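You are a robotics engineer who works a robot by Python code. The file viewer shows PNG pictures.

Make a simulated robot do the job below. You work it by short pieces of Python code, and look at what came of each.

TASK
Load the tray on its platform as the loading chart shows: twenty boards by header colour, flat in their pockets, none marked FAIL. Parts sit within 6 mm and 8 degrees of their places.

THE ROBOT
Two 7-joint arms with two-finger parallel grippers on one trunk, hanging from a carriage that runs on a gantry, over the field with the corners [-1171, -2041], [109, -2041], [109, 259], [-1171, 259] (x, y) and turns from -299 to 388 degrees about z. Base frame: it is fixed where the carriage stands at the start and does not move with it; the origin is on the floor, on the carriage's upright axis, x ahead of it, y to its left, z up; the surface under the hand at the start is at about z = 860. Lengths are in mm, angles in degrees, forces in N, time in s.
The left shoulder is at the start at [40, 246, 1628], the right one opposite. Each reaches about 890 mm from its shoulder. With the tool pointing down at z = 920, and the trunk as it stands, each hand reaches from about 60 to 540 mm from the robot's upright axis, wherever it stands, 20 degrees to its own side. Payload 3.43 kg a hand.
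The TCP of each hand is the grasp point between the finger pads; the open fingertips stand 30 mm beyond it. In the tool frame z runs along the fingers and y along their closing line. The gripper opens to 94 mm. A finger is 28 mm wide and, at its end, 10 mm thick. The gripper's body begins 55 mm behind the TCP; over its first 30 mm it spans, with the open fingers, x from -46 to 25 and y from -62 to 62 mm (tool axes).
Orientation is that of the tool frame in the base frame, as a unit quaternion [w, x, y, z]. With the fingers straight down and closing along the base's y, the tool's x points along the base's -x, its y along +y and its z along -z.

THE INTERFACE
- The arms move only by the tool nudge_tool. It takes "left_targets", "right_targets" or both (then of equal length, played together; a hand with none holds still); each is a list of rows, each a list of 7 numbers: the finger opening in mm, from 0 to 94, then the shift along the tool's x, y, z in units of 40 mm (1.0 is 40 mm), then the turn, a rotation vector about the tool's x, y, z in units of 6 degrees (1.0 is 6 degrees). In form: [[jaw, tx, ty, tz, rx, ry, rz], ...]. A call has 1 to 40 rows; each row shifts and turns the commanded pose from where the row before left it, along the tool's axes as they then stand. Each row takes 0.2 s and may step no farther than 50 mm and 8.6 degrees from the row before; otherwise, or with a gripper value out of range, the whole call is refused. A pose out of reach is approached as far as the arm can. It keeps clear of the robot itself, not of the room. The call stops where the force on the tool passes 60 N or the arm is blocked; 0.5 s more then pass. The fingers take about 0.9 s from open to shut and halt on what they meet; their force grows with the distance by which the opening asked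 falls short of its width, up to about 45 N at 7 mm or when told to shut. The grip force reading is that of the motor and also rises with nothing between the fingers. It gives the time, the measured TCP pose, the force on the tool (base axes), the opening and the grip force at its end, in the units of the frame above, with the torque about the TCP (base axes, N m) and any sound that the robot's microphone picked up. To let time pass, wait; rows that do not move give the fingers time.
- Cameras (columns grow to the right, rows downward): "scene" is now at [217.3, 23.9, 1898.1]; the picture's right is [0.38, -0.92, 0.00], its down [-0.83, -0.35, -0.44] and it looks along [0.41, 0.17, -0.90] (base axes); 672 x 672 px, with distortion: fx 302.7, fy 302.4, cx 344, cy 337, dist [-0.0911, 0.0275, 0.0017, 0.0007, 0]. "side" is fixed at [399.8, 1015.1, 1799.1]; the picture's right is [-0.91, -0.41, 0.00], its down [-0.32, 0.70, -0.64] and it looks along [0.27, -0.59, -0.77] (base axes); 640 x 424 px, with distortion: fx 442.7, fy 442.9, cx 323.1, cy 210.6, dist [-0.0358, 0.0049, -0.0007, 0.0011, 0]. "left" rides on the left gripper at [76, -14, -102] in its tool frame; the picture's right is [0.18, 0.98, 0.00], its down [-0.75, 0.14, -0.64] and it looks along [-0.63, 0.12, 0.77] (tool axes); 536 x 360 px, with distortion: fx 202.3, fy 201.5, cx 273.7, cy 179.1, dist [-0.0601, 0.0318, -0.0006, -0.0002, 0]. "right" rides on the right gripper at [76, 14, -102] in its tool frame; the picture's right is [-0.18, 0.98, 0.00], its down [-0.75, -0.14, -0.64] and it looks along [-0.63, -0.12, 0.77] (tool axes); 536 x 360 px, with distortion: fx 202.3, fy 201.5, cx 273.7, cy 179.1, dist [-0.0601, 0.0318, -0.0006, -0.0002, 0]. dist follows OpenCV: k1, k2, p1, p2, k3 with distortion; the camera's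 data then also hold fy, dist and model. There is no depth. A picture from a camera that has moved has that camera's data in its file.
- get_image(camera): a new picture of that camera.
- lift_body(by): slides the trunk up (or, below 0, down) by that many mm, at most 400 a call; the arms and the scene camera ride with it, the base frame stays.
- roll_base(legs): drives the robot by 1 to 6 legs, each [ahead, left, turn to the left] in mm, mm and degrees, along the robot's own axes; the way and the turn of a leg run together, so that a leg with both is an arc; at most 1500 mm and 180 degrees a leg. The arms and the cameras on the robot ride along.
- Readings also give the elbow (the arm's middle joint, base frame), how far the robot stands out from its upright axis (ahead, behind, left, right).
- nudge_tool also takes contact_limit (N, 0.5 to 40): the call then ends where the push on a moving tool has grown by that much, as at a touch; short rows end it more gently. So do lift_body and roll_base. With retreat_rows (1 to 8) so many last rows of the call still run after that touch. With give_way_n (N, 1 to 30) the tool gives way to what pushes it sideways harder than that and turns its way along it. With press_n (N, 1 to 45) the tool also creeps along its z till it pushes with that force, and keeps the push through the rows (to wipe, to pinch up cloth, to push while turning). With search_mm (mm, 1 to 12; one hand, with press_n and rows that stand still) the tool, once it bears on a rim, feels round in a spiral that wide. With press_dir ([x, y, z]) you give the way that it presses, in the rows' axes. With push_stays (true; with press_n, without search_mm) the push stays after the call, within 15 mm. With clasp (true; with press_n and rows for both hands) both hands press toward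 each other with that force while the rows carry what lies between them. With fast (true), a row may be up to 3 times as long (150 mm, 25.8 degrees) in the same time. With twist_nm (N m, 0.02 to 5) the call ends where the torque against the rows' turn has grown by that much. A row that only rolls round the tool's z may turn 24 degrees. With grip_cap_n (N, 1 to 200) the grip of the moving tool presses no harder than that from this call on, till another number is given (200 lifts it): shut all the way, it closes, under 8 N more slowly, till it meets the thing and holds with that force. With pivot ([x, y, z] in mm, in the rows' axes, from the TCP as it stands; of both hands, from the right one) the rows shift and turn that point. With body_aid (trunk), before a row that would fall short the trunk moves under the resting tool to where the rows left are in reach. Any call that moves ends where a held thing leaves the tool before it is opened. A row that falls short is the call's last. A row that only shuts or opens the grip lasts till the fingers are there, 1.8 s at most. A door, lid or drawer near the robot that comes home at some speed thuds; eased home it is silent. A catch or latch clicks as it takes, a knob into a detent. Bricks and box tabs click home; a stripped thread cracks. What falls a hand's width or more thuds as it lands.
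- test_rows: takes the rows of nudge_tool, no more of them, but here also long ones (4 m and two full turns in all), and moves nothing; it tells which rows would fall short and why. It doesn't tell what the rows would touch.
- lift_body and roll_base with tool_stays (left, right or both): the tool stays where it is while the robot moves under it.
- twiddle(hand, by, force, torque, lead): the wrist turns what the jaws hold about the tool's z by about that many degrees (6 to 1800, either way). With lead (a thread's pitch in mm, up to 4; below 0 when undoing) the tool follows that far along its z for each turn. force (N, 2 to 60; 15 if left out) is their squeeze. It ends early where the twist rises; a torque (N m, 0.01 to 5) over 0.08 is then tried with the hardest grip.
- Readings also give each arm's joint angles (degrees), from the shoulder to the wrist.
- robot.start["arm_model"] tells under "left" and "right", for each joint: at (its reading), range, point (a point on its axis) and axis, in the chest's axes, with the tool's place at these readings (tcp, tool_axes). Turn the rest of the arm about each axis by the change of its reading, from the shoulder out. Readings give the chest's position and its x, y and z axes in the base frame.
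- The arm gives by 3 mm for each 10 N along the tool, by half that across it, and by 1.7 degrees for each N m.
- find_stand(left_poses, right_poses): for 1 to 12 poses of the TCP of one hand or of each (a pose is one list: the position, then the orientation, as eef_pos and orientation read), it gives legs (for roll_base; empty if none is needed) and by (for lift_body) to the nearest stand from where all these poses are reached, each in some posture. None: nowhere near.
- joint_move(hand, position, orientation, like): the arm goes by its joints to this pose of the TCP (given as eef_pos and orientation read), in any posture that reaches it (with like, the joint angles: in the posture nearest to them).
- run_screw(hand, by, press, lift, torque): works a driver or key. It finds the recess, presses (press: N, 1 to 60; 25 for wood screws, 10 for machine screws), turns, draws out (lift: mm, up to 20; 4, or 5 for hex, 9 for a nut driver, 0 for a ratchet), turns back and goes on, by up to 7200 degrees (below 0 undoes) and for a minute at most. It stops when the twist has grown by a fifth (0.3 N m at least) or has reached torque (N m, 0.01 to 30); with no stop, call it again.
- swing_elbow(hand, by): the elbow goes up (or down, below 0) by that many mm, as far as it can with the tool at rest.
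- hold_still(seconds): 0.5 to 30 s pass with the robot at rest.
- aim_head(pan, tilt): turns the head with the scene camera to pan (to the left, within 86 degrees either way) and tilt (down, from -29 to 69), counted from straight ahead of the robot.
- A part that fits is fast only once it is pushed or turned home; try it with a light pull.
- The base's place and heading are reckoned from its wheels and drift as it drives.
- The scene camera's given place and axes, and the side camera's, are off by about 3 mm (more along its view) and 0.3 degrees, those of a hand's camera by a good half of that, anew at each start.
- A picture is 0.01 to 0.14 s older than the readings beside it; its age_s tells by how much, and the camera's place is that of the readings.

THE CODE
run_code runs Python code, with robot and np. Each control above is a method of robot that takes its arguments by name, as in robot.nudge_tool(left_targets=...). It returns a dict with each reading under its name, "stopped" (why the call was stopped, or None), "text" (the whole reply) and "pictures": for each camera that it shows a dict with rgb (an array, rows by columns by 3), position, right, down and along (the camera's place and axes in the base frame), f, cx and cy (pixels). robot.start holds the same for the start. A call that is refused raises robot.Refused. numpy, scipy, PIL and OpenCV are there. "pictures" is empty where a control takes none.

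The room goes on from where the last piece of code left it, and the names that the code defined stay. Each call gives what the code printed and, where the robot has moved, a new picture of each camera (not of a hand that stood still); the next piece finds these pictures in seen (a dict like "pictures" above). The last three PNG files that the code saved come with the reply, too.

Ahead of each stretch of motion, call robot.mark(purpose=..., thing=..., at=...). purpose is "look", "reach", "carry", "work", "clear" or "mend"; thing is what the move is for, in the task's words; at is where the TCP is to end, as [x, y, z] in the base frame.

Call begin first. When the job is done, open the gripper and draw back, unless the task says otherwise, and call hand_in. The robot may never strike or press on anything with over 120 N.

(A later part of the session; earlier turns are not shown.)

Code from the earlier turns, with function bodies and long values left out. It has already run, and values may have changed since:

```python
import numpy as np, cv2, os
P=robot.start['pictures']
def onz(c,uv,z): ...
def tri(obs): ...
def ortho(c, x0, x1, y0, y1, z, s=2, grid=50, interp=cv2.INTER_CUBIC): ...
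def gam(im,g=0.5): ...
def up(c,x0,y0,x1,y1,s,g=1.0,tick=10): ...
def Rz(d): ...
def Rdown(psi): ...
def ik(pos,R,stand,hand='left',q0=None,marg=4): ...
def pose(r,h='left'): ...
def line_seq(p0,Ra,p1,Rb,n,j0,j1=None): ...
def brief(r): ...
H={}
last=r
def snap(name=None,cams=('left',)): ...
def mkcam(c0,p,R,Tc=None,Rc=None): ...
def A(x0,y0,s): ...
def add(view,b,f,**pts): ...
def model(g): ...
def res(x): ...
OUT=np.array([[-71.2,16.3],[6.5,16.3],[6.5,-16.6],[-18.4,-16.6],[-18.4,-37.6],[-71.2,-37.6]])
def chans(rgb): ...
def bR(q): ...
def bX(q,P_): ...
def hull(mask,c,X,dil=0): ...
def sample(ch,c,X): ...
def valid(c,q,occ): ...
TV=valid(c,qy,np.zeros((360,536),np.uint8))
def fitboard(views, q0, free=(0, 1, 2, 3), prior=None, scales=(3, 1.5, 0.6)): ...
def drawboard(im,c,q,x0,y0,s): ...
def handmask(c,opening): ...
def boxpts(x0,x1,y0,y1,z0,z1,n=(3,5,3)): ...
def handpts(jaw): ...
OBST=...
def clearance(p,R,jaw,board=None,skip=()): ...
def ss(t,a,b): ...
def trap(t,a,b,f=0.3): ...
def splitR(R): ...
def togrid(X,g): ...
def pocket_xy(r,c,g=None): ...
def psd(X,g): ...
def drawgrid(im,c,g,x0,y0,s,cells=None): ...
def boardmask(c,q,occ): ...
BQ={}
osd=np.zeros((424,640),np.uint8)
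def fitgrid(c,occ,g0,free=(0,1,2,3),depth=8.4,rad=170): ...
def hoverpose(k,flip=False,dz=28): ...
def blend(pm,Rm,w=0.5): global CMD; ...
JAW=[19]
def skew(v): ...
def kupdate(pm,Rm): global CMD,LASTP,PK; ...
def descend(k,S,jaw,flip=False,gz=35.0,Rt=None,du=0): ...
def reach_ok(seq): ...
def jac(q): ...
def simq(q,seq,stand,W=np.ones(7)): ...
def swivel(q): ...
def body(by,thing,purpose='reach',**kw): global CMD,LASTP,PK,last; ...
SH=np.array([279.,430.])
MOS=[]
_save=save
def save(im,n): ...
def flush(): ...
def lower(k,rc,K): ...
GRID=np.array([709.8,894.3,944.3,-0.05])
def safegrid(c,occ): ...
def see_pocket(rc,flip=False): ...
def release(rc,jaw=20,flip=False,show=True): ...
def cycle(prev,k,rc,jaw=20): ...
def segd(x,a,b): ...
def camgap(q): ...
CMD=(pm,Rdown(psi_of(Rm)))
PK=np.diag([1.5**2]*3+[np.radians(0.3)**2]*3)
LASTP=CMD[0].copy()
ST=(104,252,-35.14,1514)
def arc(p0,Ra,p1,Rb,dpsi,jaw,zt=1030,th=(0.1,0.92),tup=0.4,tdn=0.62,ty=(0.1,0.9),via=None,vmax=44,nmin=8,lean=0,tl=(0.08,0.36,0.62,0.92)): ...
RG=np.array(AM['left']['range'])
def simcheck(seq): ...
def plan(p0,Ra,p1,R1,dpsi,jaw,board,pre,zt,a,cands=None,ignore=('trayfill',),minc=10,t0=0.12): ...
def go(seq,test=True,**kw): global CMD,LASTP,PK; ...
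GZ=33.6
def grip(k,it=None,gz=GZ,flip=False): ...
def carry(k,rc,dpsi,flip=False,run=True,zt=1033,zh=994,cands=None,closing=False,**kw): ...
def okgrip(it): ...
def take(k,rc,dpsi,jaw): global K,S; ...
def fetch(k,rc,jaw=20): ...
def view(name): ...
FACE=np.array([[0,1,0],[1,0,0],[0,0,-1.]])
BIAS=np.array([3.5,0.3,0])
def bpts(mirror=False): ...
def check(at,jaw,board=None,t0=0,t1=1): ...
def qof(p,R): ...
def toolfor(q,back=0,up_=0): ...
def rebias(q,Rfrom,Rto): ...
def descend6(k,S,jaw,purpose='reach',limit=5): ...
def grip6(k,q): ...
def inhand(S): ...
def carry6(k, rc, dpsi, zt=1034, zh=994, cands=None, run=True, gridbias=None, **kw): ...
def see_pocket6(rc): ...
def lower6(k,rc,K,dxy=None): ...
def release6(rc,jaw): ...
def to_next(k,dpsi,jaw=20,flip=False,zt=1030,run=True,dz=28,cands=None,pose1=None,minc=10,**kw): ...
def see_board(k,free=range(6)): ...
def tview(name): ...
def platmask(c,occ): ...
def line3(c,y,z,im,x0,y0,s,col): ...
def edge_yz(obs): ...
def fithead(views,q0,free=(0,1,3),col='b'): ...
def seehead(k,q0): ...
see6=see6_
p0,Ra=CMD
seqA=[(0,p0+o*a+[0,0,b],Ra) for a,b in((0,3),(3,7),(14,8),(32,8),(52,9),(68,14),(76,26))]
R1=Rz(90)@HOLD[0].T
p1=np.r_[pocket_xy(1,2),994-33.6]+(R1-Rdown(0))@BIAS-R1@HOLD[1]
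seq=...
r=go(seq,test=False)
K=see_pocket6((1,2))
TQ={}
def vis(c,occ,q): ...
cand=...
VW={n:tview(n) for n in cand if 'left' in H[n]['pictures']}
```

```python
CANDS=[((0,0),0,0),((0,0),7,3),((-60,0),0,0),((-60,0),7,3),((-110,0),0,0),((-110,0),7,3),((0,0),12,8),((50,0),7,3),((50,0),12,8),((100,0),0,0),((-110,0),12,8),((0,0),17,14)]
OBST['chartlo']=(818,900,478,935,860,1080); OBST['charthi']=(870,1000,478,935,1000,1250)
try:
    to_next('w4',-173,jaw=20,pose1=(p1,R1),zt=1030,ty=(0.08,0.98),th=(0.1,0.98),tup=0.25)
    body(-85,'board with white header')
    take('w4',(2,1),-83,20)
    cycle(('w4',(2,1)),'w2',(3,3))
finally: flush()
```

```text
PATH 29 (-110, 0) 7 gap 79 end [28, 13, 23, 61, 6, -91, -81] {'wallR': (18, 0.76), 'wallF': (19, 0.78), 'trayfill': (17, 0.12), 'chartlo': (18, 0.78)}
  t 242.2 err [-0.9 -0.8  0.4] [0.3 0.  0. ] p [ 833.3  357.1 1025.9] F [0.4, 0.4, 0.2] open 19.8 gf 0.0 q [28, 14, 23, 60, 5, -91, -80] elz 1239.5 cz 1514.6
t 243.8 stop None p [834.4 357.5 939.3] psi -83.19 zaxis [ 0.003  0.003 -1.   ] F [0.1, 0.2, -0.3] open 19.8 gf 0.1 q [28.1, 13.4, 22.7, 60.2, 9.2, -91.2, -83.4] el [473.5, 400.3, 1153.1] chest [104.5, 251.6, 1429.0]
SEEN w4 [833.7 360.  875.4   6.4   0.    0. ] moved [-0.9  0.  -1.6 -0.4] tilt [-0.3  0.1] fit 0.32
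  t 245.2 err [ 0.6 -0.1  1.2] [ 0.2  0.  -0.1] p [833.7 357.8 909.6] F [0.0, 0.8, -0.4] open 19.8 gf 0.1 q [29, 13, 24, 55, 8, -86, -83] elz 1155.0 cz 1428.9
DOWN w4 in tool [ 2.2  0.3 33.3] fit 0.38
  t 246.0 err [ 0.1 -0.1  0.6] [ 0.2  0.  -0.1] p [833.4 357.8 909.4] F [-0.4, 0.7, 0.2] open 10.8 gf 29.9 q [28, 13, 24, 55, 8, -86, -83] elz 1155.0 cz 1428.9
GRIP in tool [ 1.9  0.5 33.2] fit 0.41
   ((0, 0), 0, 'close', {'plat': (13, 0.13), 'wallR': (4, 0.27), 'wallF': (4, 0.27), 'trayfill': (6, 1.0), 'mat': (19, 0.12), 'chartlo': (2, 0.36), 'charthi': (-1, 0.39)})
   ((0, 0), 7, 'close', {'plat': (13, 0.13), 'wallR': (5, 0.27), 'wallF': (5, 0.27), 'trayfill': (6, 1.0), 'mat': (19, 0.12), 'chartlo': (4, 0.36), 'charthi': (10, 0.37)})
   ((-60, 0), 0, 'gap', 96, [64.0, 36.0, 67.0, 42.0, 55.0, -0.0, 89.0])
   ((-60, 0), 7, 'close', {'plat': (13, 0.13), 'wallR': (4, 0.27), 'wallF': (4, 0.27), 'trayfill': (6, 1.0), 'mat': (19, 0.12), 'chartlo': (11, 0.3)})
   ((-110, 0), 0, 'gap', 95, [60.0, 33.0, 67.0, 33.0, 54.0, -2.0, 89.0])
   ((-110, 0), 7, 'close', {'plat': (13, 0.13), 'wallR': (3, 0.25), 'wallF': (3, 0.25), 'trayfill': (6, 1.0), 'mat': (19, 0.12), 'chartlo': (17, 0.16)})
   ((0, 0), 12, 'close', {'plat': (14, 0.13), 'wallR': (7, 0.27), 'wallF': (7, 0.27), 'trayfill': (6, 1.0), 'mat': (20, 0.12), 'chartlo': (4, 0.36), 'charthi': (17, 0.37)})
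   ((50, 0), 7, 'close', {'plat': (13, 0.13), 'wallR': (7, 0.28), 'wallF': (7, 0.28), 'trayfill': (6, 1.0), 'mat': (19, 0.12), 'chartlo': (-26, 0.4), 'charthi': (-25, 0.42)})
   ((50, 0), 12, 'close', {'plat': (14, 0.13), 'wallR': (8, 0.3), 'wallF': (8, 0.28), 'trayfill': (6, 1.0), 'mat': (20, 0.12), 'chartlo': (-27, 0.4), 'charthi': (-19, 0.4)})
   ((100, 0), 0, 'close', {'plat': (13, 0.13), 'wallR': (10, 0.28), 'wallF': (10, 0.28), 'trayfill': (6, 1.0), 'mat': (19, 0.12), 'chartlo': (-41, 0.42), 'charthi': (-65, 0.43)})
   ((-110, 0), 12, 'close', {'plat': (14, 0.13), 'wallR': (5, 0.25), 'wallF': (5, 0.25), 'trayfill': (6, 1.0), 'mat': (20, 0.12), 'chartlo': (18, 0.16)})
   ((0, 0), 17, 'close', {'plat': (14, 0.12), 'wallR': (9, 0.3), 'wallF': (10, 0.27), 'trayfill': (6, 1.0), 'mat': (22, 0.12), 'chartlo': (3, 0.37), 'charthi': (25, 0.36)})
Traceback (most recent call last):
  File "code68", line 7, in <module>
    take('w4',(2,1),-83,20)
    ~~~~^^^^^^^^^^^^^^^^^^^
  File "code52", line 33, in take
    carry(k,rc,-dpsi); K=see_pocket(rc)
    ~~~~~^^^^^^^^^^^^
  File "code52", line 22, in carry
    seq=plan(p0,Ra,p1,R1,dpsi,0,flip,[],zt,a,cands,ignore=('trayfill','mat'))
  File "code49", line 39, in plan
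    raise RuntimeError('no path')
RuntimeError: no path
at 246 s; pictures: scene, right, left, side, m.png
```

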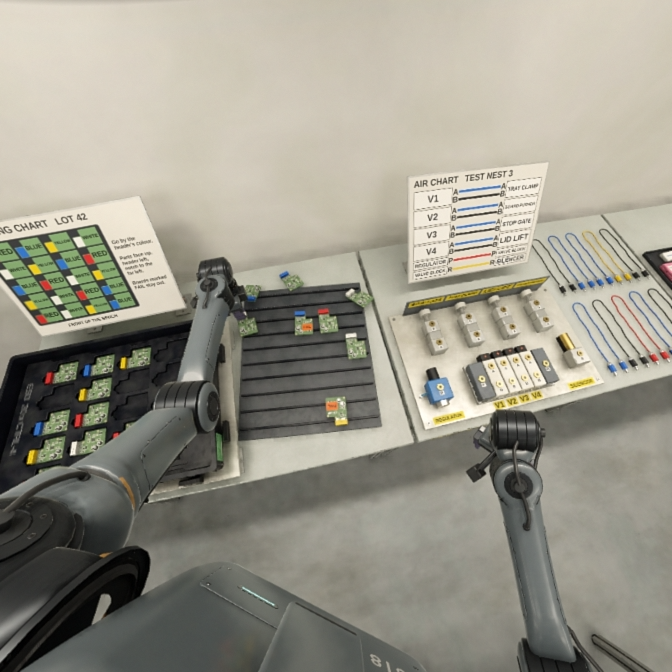

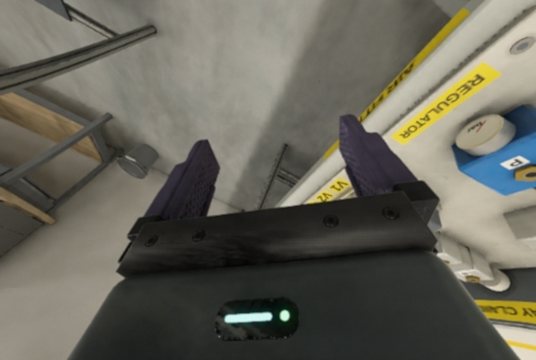

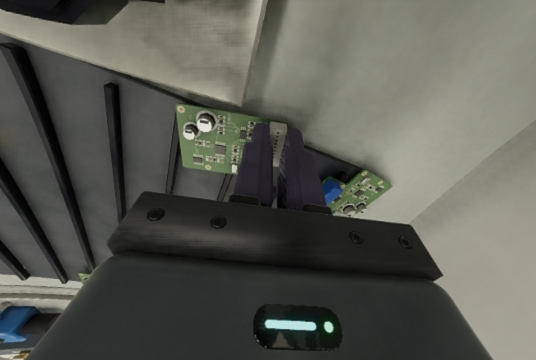

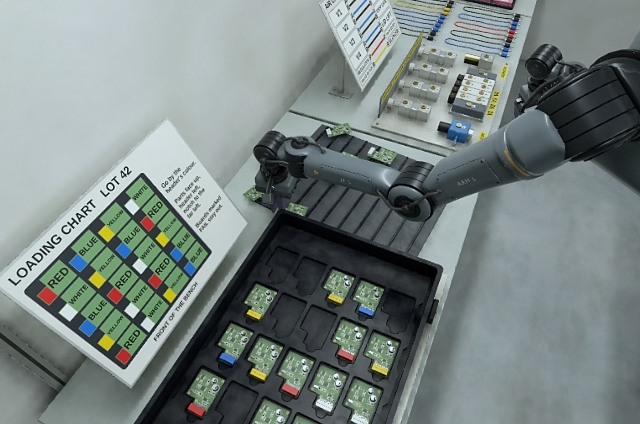

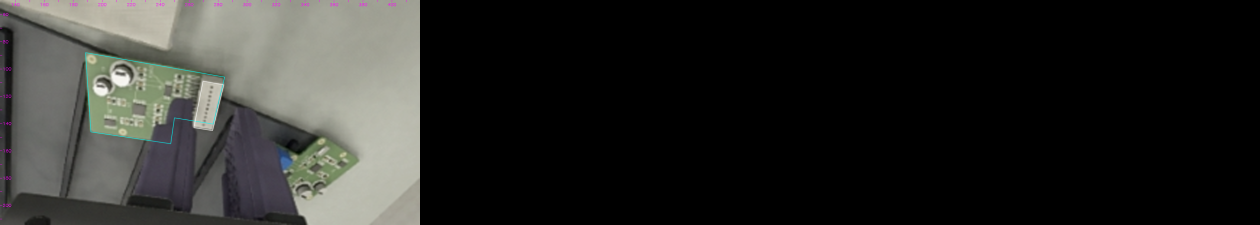

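```python
try:
    carry('w4',(2,1),83,th=(0.19,0.95),tup=0.3,ty=(0.08,0.9),tdn=0.72,cands=[((-90,0),8,4),((-90,0),12,8),((-70,0),8,4)]); K=see_pocket((2,1))
    K['q'][0]+=0.4
    cycle(('w4',(2,1)),'w2',(3,3))
finally: flush()
```

```text
PATH 26 (-90, 0) 8 gap 95 end [3, 38, 80, 57, 29, -96, -76] {'plat': (16, 0.12), 'wallR': (12, 0.39), 'wallF': (20, 0.34), 'trayfill': (6, 1.0), 'mat': (28, 0.12), 'chartlo': (21, 0.36)}
  t 251.6 err [-2.1  0.8  0.1] [ 0.1  0.1 -0.1] p [639.8 894.4 994.1] F [-0.7, -0.4, -0.5] open 10.8 gf 29.7 q [3, 38, 81, 57, 25, -96, -73] elz 1181.1 cz 1428.9
HELD in tool [ 2.4  0.7 32.7] yaw -0.0 tilt [-0.5 -1. ] fit 0.4 0.41 | grid [710.3 893.5 944.3  -0. ] 0.85 13159 | off [-2.4  0.4]
  t 253.2 err [ 0.3 -1.8  2.1] [ 0.1  0.1 -0.1] p [642.4 891.2 975.5] F [-0.1, 0.4, -0.4] open 10.8 gf 29.3 q [4, 38, 81, 54, 24, -92, -73] elz 1182.1 cz 1428.9
  t 253.9 err [ 0.2 -1.3  1.6] [ 0.1  0.1 -0.1] p [642.4 891.3 975.5] F [0.1, -0.1, 1.0] open 19.8 gf 0.1 q [4, 38, 81, 54, 24, -92, -73] elz 1182.1 cz 1428.9
RELEASED (2, 1) off [ 2.  -2.2] yaw -0.4 z 937.7 tilt [ 0.6 -0.3] fit 0.39
PATH 31 (0, 0) 7 gap 81 end [32, -5, -8, 59, 7, -91, -57] {'wallR': (17, 0.52), 'trayfill': (13, 0.12), 'mat': (20, 1.0)}
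  t 260.4 err [-1.3  0.6  0.3] [ 0.2 -0.   0.2] p [684.7  37.5 940.8] F [0.9, -0.1, -0.7] open 19.8 gf 0.0 q [31, -5, -9, 59, 7, -91, -57] elz 1154.1 cz 1428.1
SEEN w2 [687.2  38.9 876.1  -5.2   0.    0. ] moved [ 0.4 -0.  -0.9  0.2] tilt [-0.4 -0.1] fit 0.3
  t 261.7 err [-2.   1.   0.1] [ 0.2 -0.   0.1] p [684.7  37.8 909.4] F [0.2, 0.3, 0.0] open 19.8 gf 0.0 q [32, -5, -8, 53, 6, -85, -57] elz 1160.3 cz 1428.1
DOWN w2 in tool [ 2.1  1.1 33.6] fit 0.36
  t 262.9 err [-1.4  0.9  0.2] [ 0.2 -0.   0.1] p [684.8  37.8 909.5] F [-0.5, 0.2, 0.5] open 11.1 gf 29.6 q [32, -5, -8, 53, 6, -85, -57] elz 1159.5 cz 1428.1
GRIP in tool [ 1.6  0.5 33.1] fit 0.38
   ((0, 0), 0, 'gap', 53, [51.0, 18.0, 88.0, 22.0, 43.0, -4.0, 111.0])
   ((0, 0), 7, 'gap', 63, [49.0, 18.0, 88.0, 18.0, 44.0, -0.0, 111.0])
   ((-60, 0), 0, 'gap', 48, [44.0, 18.0, 90.0, 13.0, 39.0, -4.0, 108.0])
   ((-60, 0), 7, 'gap', 59, [41.0, 18.0, 90.0, 10.0, 39.0, -1.0, 108.0])
   ((-110, 0), 0, 'gap', 44, [36.0, 18.0, 92.0, 7.0, 33.0, -4.0, 105.0])
   ((-110, 0), 7, 'gap', 56, [32.0, 18.0, 92.0, 3.0, 33.0, -2.0, 105.0])
   ((0, 0), 12, 'gap', 67, [48.0, 18.0, 88.0, 15.0, 44.0, 0.0, 111.0])
   ((50, 0), 7, 'gap', 65, [53.0, 18.0, 86.0, 25.0, 47.0, 0.0, 112.0])
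   ((50, 0), 12, 'gap', 67, [53.0, 18.0, 86.0, 22.0, 47.0, 1.0, 112.0])
   ((100, 0), 0, 'gap', 59, [54.0, 18.0, 86.0, 33.0, 48.0, -3.0, 113.0])
   ((-110, 0), 12, 'gap', 64, [30.0, 18.0, 92.0, 1.0, 32.0, -2.0, 105.0])
   ((0, 0), 17, 'gap', 68, [46.0, 18.0, 87.0, 12.0, 44.0, 0.0, 111.0])
Traceback (most recent call last):
  File "code52", line 36, in fetch
    to_next(k,dpsi,jaw=jaw); take(k,rc,dpsi,jaw)
                             ~~~~^^^^^^^^^^^^^^^
  File "code52", line 33, in take
    carry(k,rc,-dpsi); K=see_pocket(rc)
    ~~~~~^^^^^^^^^^^^
  File "code52", line 22, in carry
    seq=plan(p0,Ra,p1,R1,dpsi,0,flip,[],zt,a,cands,ignore=('trayfill','mat'))
  File "code49", line 39, in plan
    raise RuntimeError('no path')
RuntimeError: no path
at 263 s; pictures: scene, left, side, m.png
```

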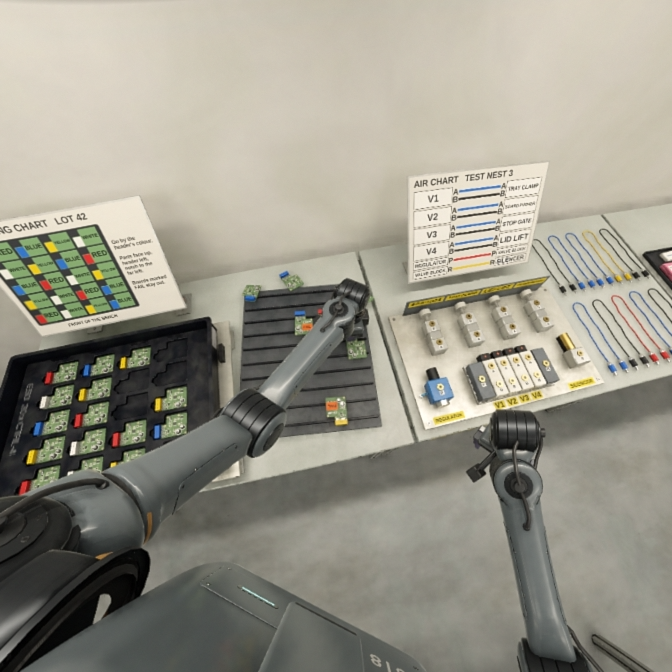

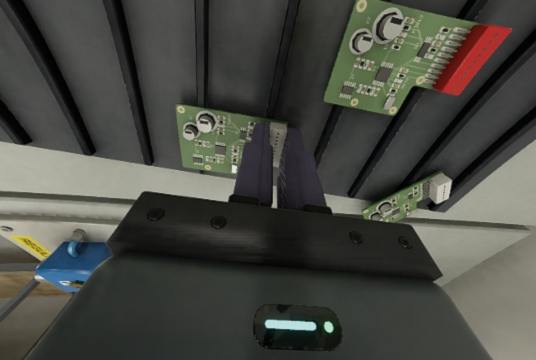

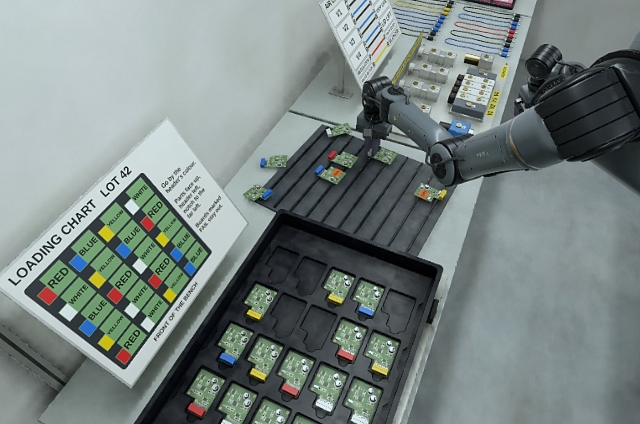

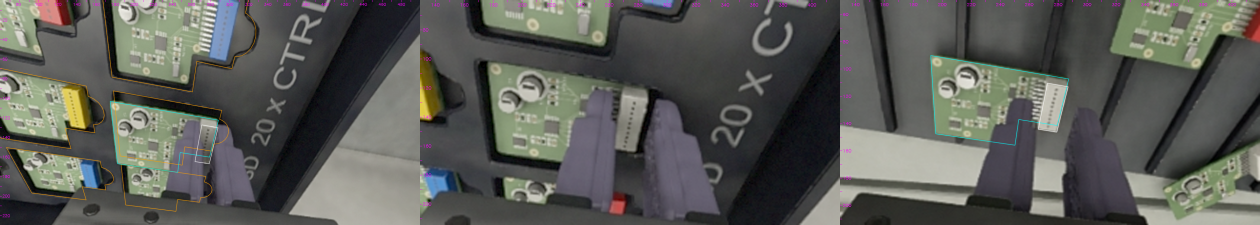

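```python
try:
    body(55,'board with white header, row 3 column 3','carry')
    carry('w2',(3,3),95,th=(0.02,0.95),ty=(0.02,0.9),tup=0.36); K=see_pocket((3,3))
    K['q'][0]+=0.4
    lower('w2',(3,3),K); release((3,3),20)
finally: flush()
# wall: floor line left of the bench in the start scene picture, and bench back edge
print(onz(P['scene'],[(5,212),(80,240),(155,269)],0).round())
print(onz(P['scene'],[(345,263.5),(400,281),(435,293)],860).round(), onz(P['side'],[(288,111),(240,170)],860).round())
```

```text
t 264.2 stop None p [685.3  38.4 965.4] psi -95.11 zaxis [ 0.     0.003 -1.   ] F [0.1, 0.7, 0.1] open 11.1 gf 30.2 q [32.3, -5.8, -7.9, 52.7, 9.5, -85.4, -59.7] el [421.3, 281.6, 1214.4] chest [103.0, 252.0, 1483.4]
PATH 22 (0, 0) 0 gap 70 end [-8, 5, 61, 100, 44, -103, -68] {'wallR': (18, 0.64), 'trayfill': (6, 1.0)}
  t 268.8 err [ 0.4  0.9 -2.4] [-0.2  0.1  0.1] p [572.2 682.6 991.6] F [0.2, -0.9, 0.7] open 11.1 gf 30.9 q [-7, 4, 62, 99, 41, -103, -67] elz 1149.1 cz 1482.6
HELD in tool [ 2.   0.6 32.5] yaw 0.2 tilt [-0.1 -0.8] fit 0.44 0.44 | grid [710.1 894.  944.3  -0. ] 0.87 24197 | off [-0.2  0.2]
  t 270.4 err [-1.  -0.2  0.4] [-0.2  0.1  0.3] p [570.  681.4 975.3] F [-0.4, 0.2, -0.4] open 11.1 gf 30.5 q [-5, 3, 63, 97, 40, -100, -68] elz 1147.6 cz 1482.6
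  t 271.2 err [-0.7 -0.2  0.2] [-0.2  0.1  0.3] p [570.  681.4 975.2] F [-0.7, 0.2, -0.3] open 20.2 gf 0.0 q [-5, 3, 63, 97, 40, -100, -68] elz 1147.6 cz 1482.6
RELEASED (3, 3) off [ 0.8 -1.3] yaw -0.4 z 936.8 tilt [1.  0.4] fit 0.55
[[1066. 3959.    0.]
 [1065. 2954.    0.]
 [1056. 2056.    0.]]
[[1019.  354.  860.]
 [1023.  103.  860.]
 [1022.  -51.  860.]] [[1021.  -61.  860.]
 [1020.  253.  860.]]
at 271 s; pictures: scene, right, left, side, m.png
```

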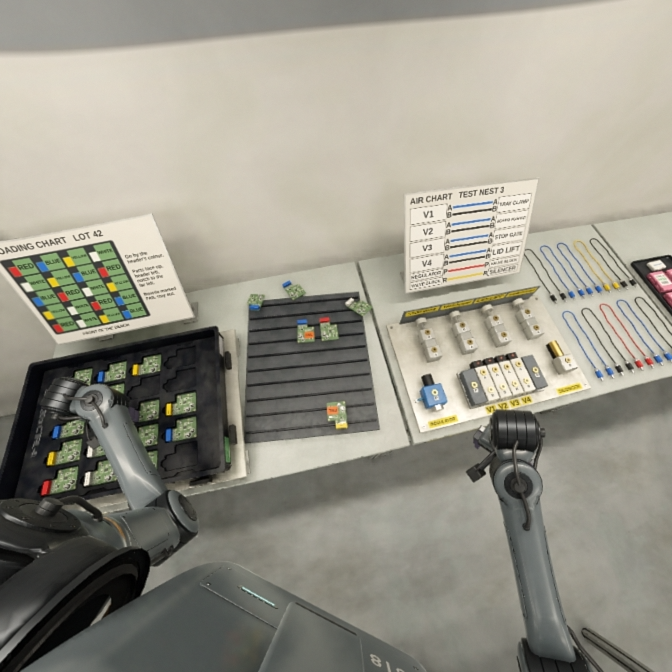

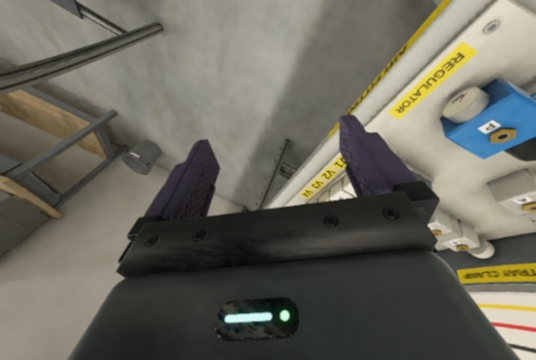

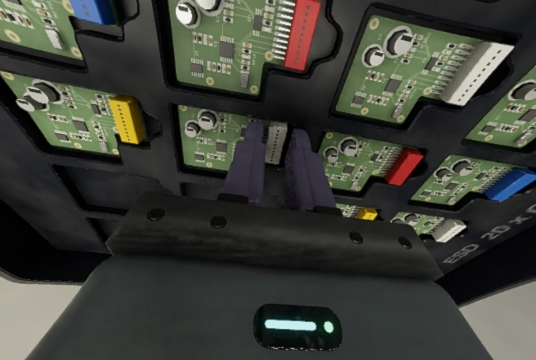

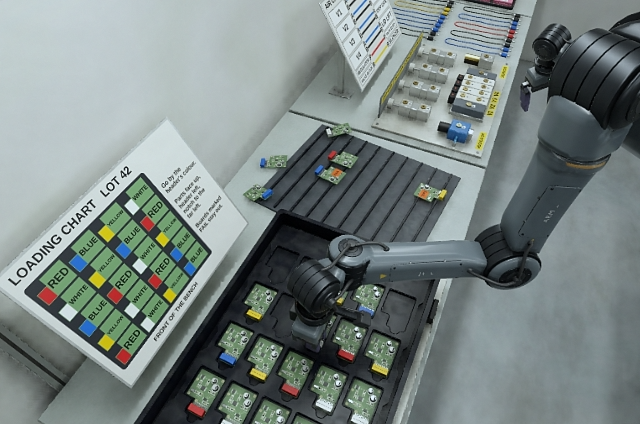

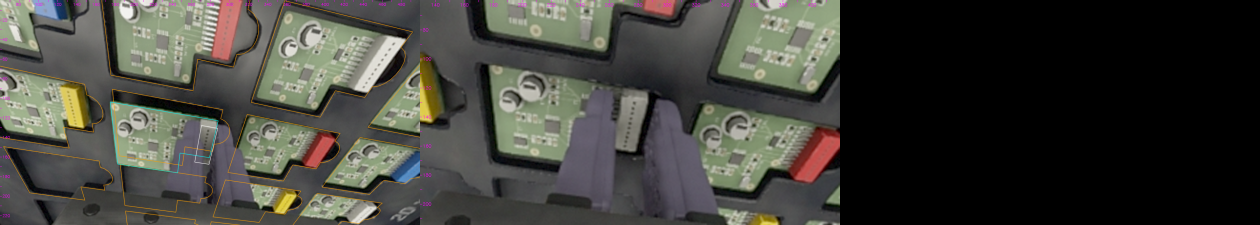

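```python
OBST['wall']=(1055,1200,-500,1500,0,2500)
c,occ=tview('w2_hover'); c2,occ2=tview('w2_down')
for v in([(c,occ)],[(c2,occ2)],[(c,occ),(c2,occ2),VW['y5_hover'],VW['stand_hi'],(P['side'],osd)]):
    q,e=fitboard(v,[839,5,879,36,-8,7],free=range(6)); print(q.round(1),round(e,2),bX(q,np.c_[OUT,np.zeros(6)])[:,2].round(1))
TQ['w5']=q
for k in('b3',):
    q,e=fitboard([tview('w4_hover'),VW['b2_hover'],VW['w3_down']],TQ[k],free=range(6)); print(k,q.round(1),round(e,2),bX(q,np.c_[OUT,np.zeros(6)])[:,2].round(1)); TQ[k]=q
TQ['b4']=np.array([964,209,864.5,22.8,4,2.]); TQ['r5']=np.array([788.3,100.9,877,-5,0,0])
def evalstand(st):
    out={}
    for k,rc,dps in(('r5',(2,4),95),('w5',(1,4),54),('b4',(2,3),67),('b3',(5,4),-72)):
        pg,Rg=toolfor(TQ[k]); e,q0,_=ik(pg,Rg,st,marg=2)
        if e>1: out[k]='far%d'%e; continue
        best=None
        for lean in(0,10):
            global SH
            SH=(Rz(st[2])@[40,246,0])[:2]+st[:2]
            seq,_=arc(pg,Rg,np.r_[pocket_xy(*rc),994],Rdown(0),dps,0,zt=1033,th=(0.12,0.95),tup=0.34,tdn=0.7,vmax=47,lean=lean,via=(-40,0))
            Q=np.array([q_ for q_,_ in simq(q0,seq,st)]); g=min(camgap(q_)[0] for q_ in Q); mj=np.minimum(Q-RG[:,0],RG[:,1]-Q).min(0)
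            best=(lean,int(g),int(mj.min()),int(mj.argmin())+1,'j4',int(q0[3]))
            if g>=70 and mj.min()>2: break
        out[k]=best
    return out
for st in[(106,y,h,z) for y in(250,190) for h in(-55,-68) for z in(1450,1483)]: print(st,evalstand(st))
SH=np.array([279.,430.])
```

```text
[841.5   2.7 871.2  36.    8.5   7.5] 0.54 [883.7 872.3 868.1 871.7 869.  876.7]
[838.2   5.4 873.5  35.3   9.1   8. ] 0.61 [887.  874.7 870.2 874.1 871.2 879.5]
[839.8   4.4 872.6  36.    8.5   8.1] 0.68 [885.4 874.  869.3 873.  870.  877.8]
b3 [885.8 324.  881.6 161.2 -13.5   2.5] 0.64 [865.7 883.9 882.4 876.6 875.7 863.4]
(106, 250, -55, 1450) {'r5': (10, 68, 6, 6, 'j4', 61), 'w5': 'far38', 'b4': 'far44', 'b3': 'far1'}
(106, 250, -55, 1483) {'r5': (10, 73, 8, 2, 'j4', 53), 'w5': 'far51', 'b4': 'far58', 'b3': 'far14'}
(106, 250, -68, 1450) {'r5': (10, 80, 5, 6, 'j4', 73), 'w5': 'far9', 'b4': 'far25', 'b3': (10, 66, -3, 2, 'j4', 33)}
(106, 250, -68, 1483) {'r5': (10, 76, 6, 2, 'j4', 65), 'w5': 'far22', 'b4': 'far39', 'b3': 'far1'}
(106, 190, -55, 1450) {'r5': (10, 73, 6, 6, 'j4', 69), 'w5': 'far18', 'b4': 'far37', 'b3': (10, 65, 1, 2, 'j4', 14)}
(106, 190, -55, 1483) {'r5': (0, 84, 6, 6, 'j4', 63), 'w5': 'far31', 'b4': 'far50', 'b3': 'far13'}
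(106, 190, -68, 1450) {'r5': (10, 80, 7, 6, 'j4', 78), 'w5': (10, 59, 6, 6, 'j4', 30), 'b4': 'far21', 'b3': (10, 63, 1, 3, 'j4', 30)}
(106, 190, -68, 1483) {'r5': (0, 79, 6, 6, 'j4', 71), 'w5': 'far5', 'b4': 'far34', 'b3': 'far4'}
at 271 s; pictures: none, as the robot has not moved
```

```python
def odraw(im,X,x1,y1,s,col):
    X=np.asarray(X); pts=np.c_[(y1-X[:,1])*s,(x1-X[:,0])*s]; cv2.polylines(im,[np.round(pts*16).astype(np.int32)],True,col,1,cv2.LINE_AA,4)
sc=seen['scene']; ims=[]
for cc in(tview('w2_hover')[0],VW['y5_hover'][0],P['side']):
    im=gam(ortho(cc,770,890,-65,45,875.4,3.6,grid=20),0.6); odraw(im,bX(TQ['w5'],np.c_[OUT,np.zeros(6)]),890,45,3.6,(0,255,255)); ims.append(im)
row1=np.hstack(ims); ims=[]
for cc in(tview('w4_hover')[0],VW['b2_hover'][0],P['side']):
    im=gam(ortho(cc,840,960,265,375,875.4,3.6,grid=20),0.6); odraw(im,bX(TQ['b3'],np.c_[OUT,np.zeros(6)]),960,375,3.6,(0,255,255)); ims.append(im)
_save(np.vstack([row1,np.hstack(ims)]),'a.png')
```

```text
at 271 s; pictures: a.png
```

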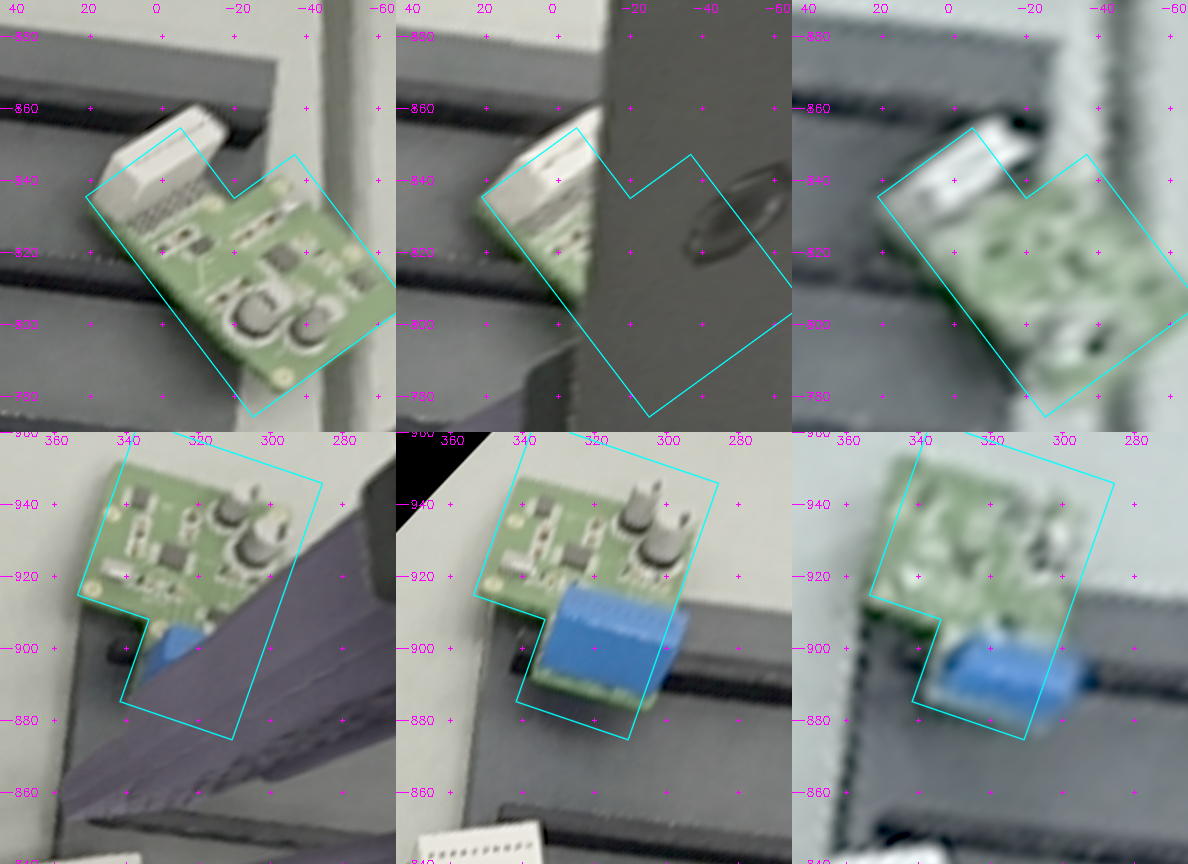

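```python
def roll(dx,dy,dh,thing,purpose='reach'):
    global CMD,PK,LASTP,ST,SH,last
    th=np.radians(dh); V=np.array([[np.sin(th)/th,-(1-np.cos(th))/th],[(1-np.cos(th))/th,np.sin(th)/th]])
    ab=np.linalg.solve(V,(Rz(-ST[2])@[dx,dy,0])[:2])
    ax=np.array([ST[0],ST[1],0]); end=Rz(dh)@(CMD[0]-ax)+ax+[dx,dy,0]
    robot.mark(purpose=purpose,thing=thing,at=[float(v) for v in end])
    r=robot.roll_base(legs=[[float(ab[0]),float(ab[1]),float(dh)]]); last=r; brief(r)
    ca=np.array(r['chest axes']); h=np.degrees(np.arctan2(ca[0][1],ca[0][0])); cp=r['chest position']
    print('stand',r['robot x, y, heading'],cp,h,r['right_eef_pos'])
    pm,Rm=pose(r); CMD=(pm,Rz(h-ST[2])@CMD[1]); PK=np.diag([1.5**2]*3+[np.radians(0.2)**2]*3); LASTP=CMD[0].copy()
    ST=(cp[0],cp[1],h,cp[2]); SH=(Rz(h)@[40,246,0])[:2]+ST[:2]; kupdate(pm,Rm)
def rise(dz,thing,purpose='clear',jaw=None):
    robot.mark(purpose=purpose,thing=thing,at=[float(v) for v in CMD[0]+[0,0,dz]])
    go(line_seq(*CMD,CMD[0]+[0,0,dz],CMD[1],4,JAW[0] if jaw is None else jaw))
rise(53,'board in row 3 column 3')
roll(0,-62,-35,'board with red header')
```

```text
t 272.5 err [ 0.4 -0.1 -1.6] [-0.2 -0.   0.3] p [ 570.9  681.4 1026.4] F [0.3, -0.7, -0.1] open 20.2 gf 0.0 q [-11, 6, 59, 104, 42, -109, -64] elz 1154.1 cz 1482.7
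t 274.6 stop None p [ 732.   276.2 1026.2] psi -34.80 zaxis [-0.003 -0.001 -1.   ] F [-0.3, 0.8, 0.4] open 20.2 gf 0.0 q [-10.9, 6.4, 59.4, 104.3, 42.5, -109.0, -64.5] el [388.1, 299.8, 1154.6] chest [102.2, 189.2, 1484.4]
stand [105.1, 190.0, -70.0] [102.2, 189.2, 1484.4] -70.03745328532172 [-23.5, -282.8, 1056.3]
at 275 s; pictures: scene, right, left, side
```

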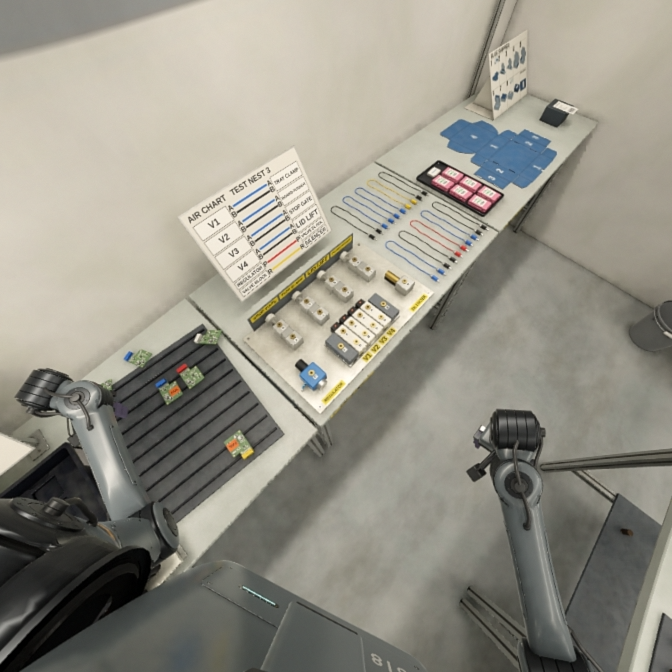

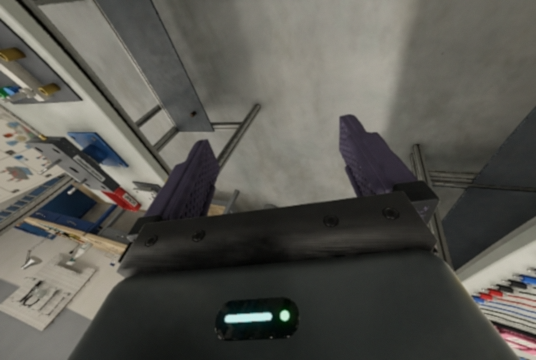

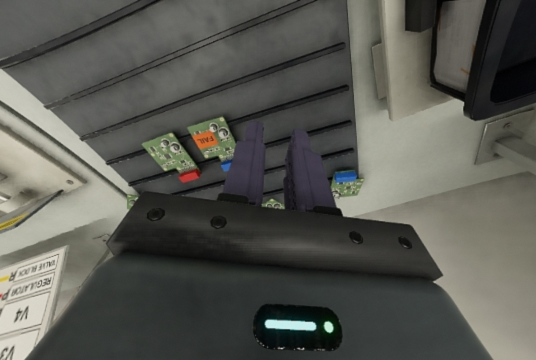

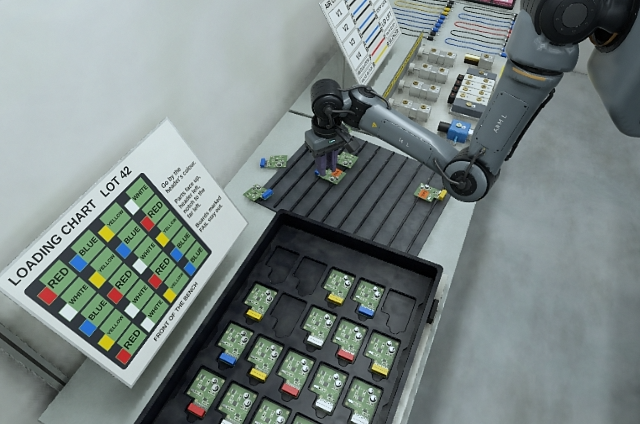

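```python
print(onz(seen['scene'],[(640,620),(665,560)],860).round(),last['right_elbow'])
snap('B0'); c,occ=tview('B0')
q,e=fitboard([(c,occ)],TQ['r5']); print(q.round(1),(q-TQ['r5']).round(1),e)
DR=np.r_[(q-TQ['r5'])[:2],0]; assert np.linalg.norm(DR)<6
def see_pocketB(rc):
    # after the base move: the grid is found from neighbours and pocket walls
    K=see_pocket(rc); c=mkcam(H['hov%d%d'%rc]['pictures']['left'],K['pm'],K['Rm']); occ=boardmask(c,K['q'],handmask(c,11))
    g,eg,n=fitgrid(c,occ,GRID,free=(0,1,3)); print('free grid',g.round(2),'pocket shift',(pocket_xy(*rc,g)-pocket_xy(*rc)).round(1),round(eg,2),n)
    K['gfree']=g
    im=up(c,90,0,470,215,3,0.6); drawgrid(im,c,g,90,0,3); _save(im,'s.png')
    return K
try:
    to_next('r5',-60,jaw=20,zt=1026,th=(0.0,0.9),ty=(0.0,0.9),tdn=0.3)
    S=see_board('r5'); it=descend('r5',S,20,gz=GZ); okgrip(it); grip('r5',it)
    carry('r5',(2,4),95,th=(0.12,0.95)); K=see_pocketB((2,4))
finally: MOS.clear()
```

```text
[[-522. -255.  860.]
 [-533. -418.  860.]] [-216.1, -12.8, 1171.4]
[789.6 103.5 878.8  -4.8   0.    0. ] [1.3 2.6 1.8 0.2 0.  0. ] 0.37981387823183066
PATH 10 (0, 0) 0 gap 86 end [8, 9, 49, 78, 20, -90, -94] {'mat': (20, 1.0)}
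  t 276.9 err [-1.4 -1.   0.5] [-0.1  0.3 -0.1] p [786.8 101.4 941. ] F [-0.3, -0.4, 0.6] open 20.2 gf 0.1 q [8, 9, 50, 78, 17, -90, -92] elz 1159.6 cz 1484.4
SEEN r5 [788.8 104.8 877.   -4.9   0.    0. ] moved [-0.2  0.4  0.  -0. ] tilt [-0.8  0.1] fit 0.26
  t 278.3 err [-0.7 -0.1  1.2] [-0.  -0.2 -0. ] p [787.6 102.6 911.6] F [0.1, 1.1, -0.4] open 20.2 gf 0.1 q [9, 9, 51, 73, 16, -85, -92] elz 1160.6 cz 1484.4
DOWN r5 in tool [ 1.6  1.8 35. ] fit 0.32
  t 279.7 err [-2.  -1.   0.2] [ 0.1 -0.1 -0. ] p [786.1 101.6 909.6] F [0.0, 0.1, 0.5] open 10.8 gf 30.0 q [9, 9, 51, 73, 16, -85, -92] elz 1160.1 cz 1484.4
GRIP in tool [ 1.5  0.4 33.2] fit 0.35
PATH 19 (0, 0) 0 gap 99 end [-11, 9, 107, 86, 45, -101, -81] {'wallR': (15, 0.76), 'trayfill': (6, 1.0), 'mat': (19, 0.12)}
  t 284.0 err [-3.8 -1.1  0. ] [0.1 0.  0.1] p [637.9 574.5 994. ] F [0.9, 0.1, 0.0] open 10.8 gf 29.8 q [-11, 9, 107, 86, 45, -101, -81] elz 1162.5 cz 1484.3
HELD in tool [ 2.2  0.6 32.3] yaw 0.3 tilt [-0.5 -0.8] fit 0.43 0.43 | grid [709.8 894.1 944.3  -0. ] 0.79 19875 | off [-3.2 -1.5]
free grid [709.77 893.85 944.3   -0.07] pocket shift [-0.1 -0.5] 0.79 19875
at 284 s; pictures: scene, left, side, s.png
```

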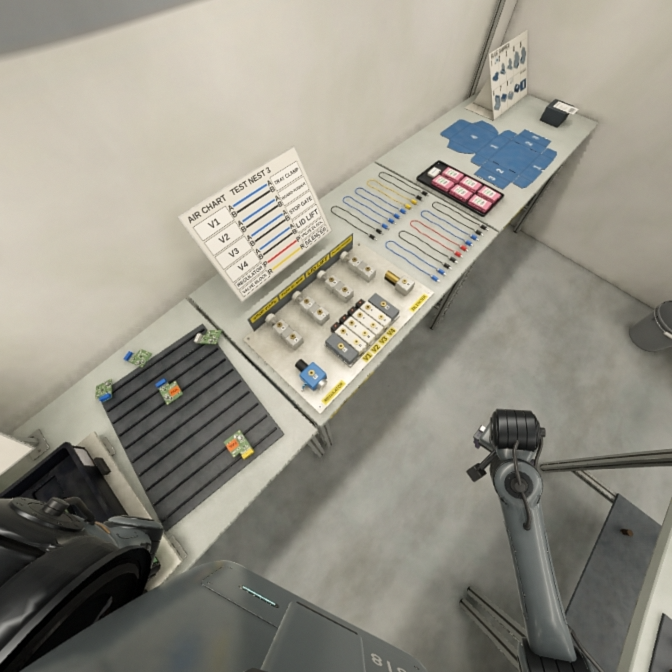

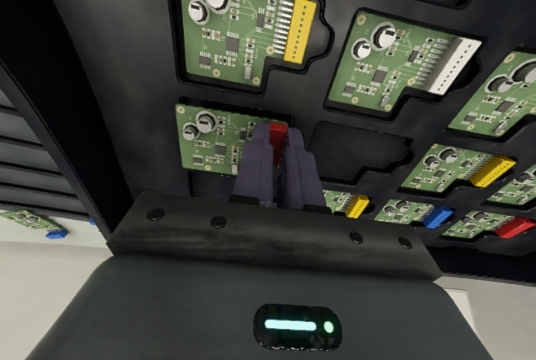

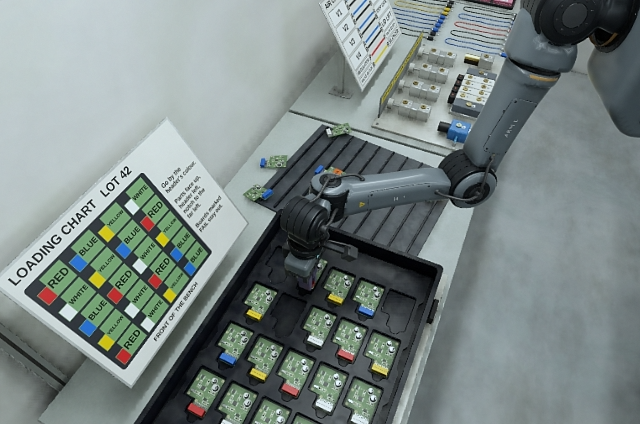

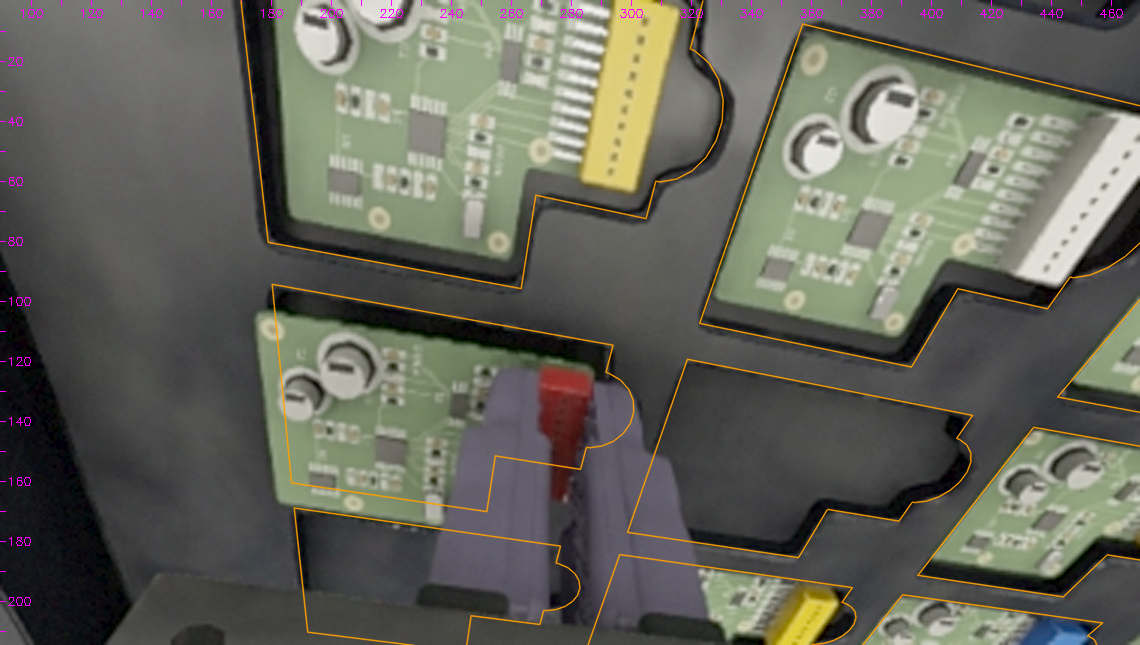

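```python
K['q'][0]+=0.4
try: lower('r5',(2,4),K); release((2,4),20)
finally: MOS.clear()
print('air chart',tri([(P['side'],(362,92)),(P['scene'],(459,339))]),tri([(P['side'],(378,118)),(P['scene'],(444,353))]))
OBST['airchart']=(815,1010,-600,-130,860,1260)
HOLD=[FACE,np.array([-8.5,.55,34.6]),10.8]
Rw=toolfor(TQ['w5'])[1]; qw=TQ['w5'].copy(); qw[:3]+=Rw@BIAS
pg,Rg=toolfor(qw); print(pg,splitR(Rg),{k:round(v) for k,v in clearance(pg,Rg,18).items() if v<60})
for z in(1440,1425,1410): print(z,ik(pg,Rg,(*ST[:3],z),marg=2)[:2])
to_next('w5',-54,jaw=18,pose1=toolfor(qw,back=26,up_=60),run=False,ty=(0.1,0.98),th=(0.08,0.98))
```

```text
t 285.6 err [-0.5 -0.8  0.7] [ 0.2 -0.1 -0.2] p [640.8 575.1 975.1] F [0.6, -0.2, -0.1] open 10.8 gf 30.6 q [-8, 10, 109, 83, 44, -97, -82] elz 1158.8 cz 1484.3
  t 286.3 err [-0.3 -0.6  0.4] [ 0.2 -0.1 -0.2] p [640.9 575.1 975.1] F [-0.3, 0.1, 0.2] open 19.8 gf 0.1 q [-8, 10, 109, 83, 44, -97, -82] elz 1158.8 cz 1484.3
RELEASED (2, 4) off [ 1.8 -0.9] yaw -0.8 z 936.7 tilt [0.6 0.2] fit 0.52
air chart (array([ 802.14874119, -176.74979169,  930.31724721]), [4.5, 4.5]) (array([ 740.01301436, -145.31162771,  877.31880899]), [18.8, 18.8])
[839.65699081  12.93915517 908.23671109] (np.float64(-53.98126887722927), array([ 0.14870336,  0.14154412, -0.01056126])) {'mat': -16, 'pneu': 28, 'airchart': 50}
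1440 (np.float64(1.9301444499958965e-07), array([ 27.89157257,  24.76558308,  43.27042416,  43.63603042,
         0.26160091, -91.55369933, -31.84947979]))
1425 (np.float64(0.0005243568349654272), array([ 27.02472642,  24.17246966,  44.02744194,  47.67122101,
        -2.58269889, -94.61269902, -29.3673098 ]))
1410 (np.float64(0.0011290201520293025), array([ 26.70575949,  23.47285921,  42.90053019,  51.19921305,
         3.80826032, -97.45619364, -34.63198318]))
PATH 21 (0, 0) 7 gap 76 end [29, 25, 37, 48, 27, -98, -54] {'wallR': (18, 0.36), 'trayfill': (13, 0.12)}
at 286 s; pictures: scene, left, side
```

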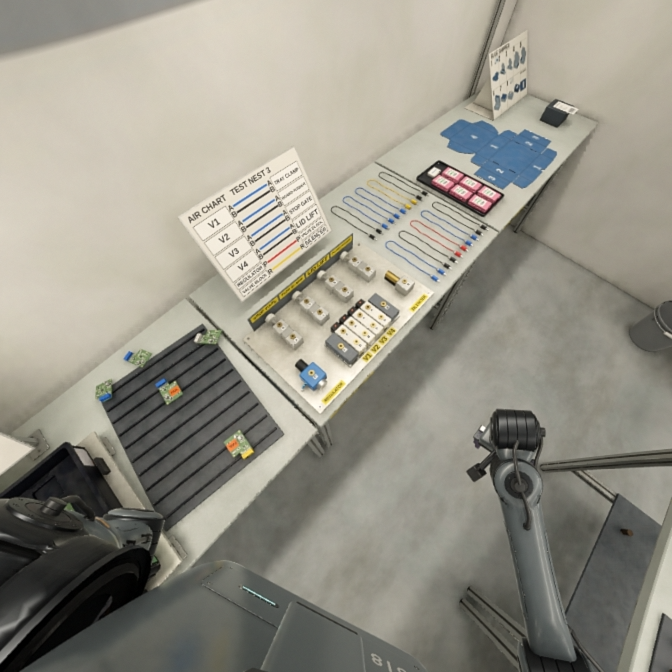

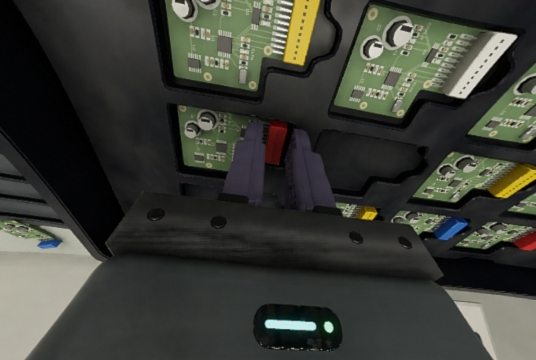

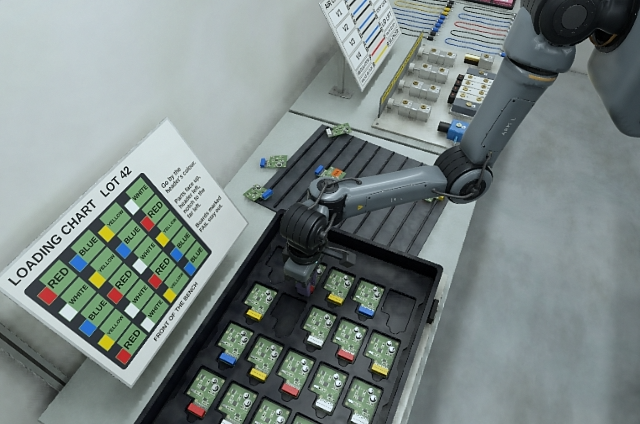

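```python
e,qq,_=ik(pg,Rg,(*ST[:3],1484),marg=2); print(e,qq.round())
up_=0 if e<0.5 and qq[3]>22 else 35
to_next('w5',-54,jaw=18,pose1=toolfor(qw,back=26,up_=up_),ty=(0.1,0.92),th=(0.08,0.92))
if up_: body(-up_,'board with white header')
S=see6('w5',qw)
c=mkcam(H['w5_hover']['pictures']['left'],S[2],S[3])
o=gam(ortho(c,810,890,-40,50,875.4,6,grid=10),0.7); pg,Rg=toolfor(S[0])
for sg in(-1,1):
    X=np.array([[x_,sg*t_,30] for x_,t_ in((-14,9),(14,9),(14,19.5),(-14,19.5))])+BIAS; X=X@Rg.T+pg; print(X.round(1).tolist()); odraw(o,X,890,50,6,(255,255,0))
_save(o,'a.png')
```

```text
2.3578062056276727e-05 [ 34.  29.  41.  25.   4. -79. -36.]
PATH 22 (0, 0) 7 gap 77 end [35, 27, 41, 30, 22, -84, -52] {'wallR': (18, 0.34), 'trayfill': (13, 0.12), 'mat': (10, 1.0)}
  t 291.1 err [ 0.8 -1.5  0.1] [ 0.1 -0.   0.1] p [845.7  10.8 933.8] F [-0.9, 0.0, 0.8] open 17.9 gf 0.1 q [35, 27, 41, 29, 20, -83, -50] elz 1260.1 cz 1484.8
SEEN w5 [839.5   5.9 872.3  35.7   8.4   7.8] moved [ 1.5 -1.4 -0.8 -0.3 -0.1 -0.3] fit 0.28 in tool [-9.3  1.2 61.8]
[[834.3, -1.3, 877.8], [818.1, 21.3, 881.7], [809.8, 15.0, 883.2], [826.0, -7.5, 879.4]]
[[848.5, 9.4, 875.2], [832.3, 31.9, 879.0], [840.7, 38.2, 877.5], [856.8, 15.7, 873.7]]
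at 291 s; pictures: scene, left, side, s.png, a.png
```

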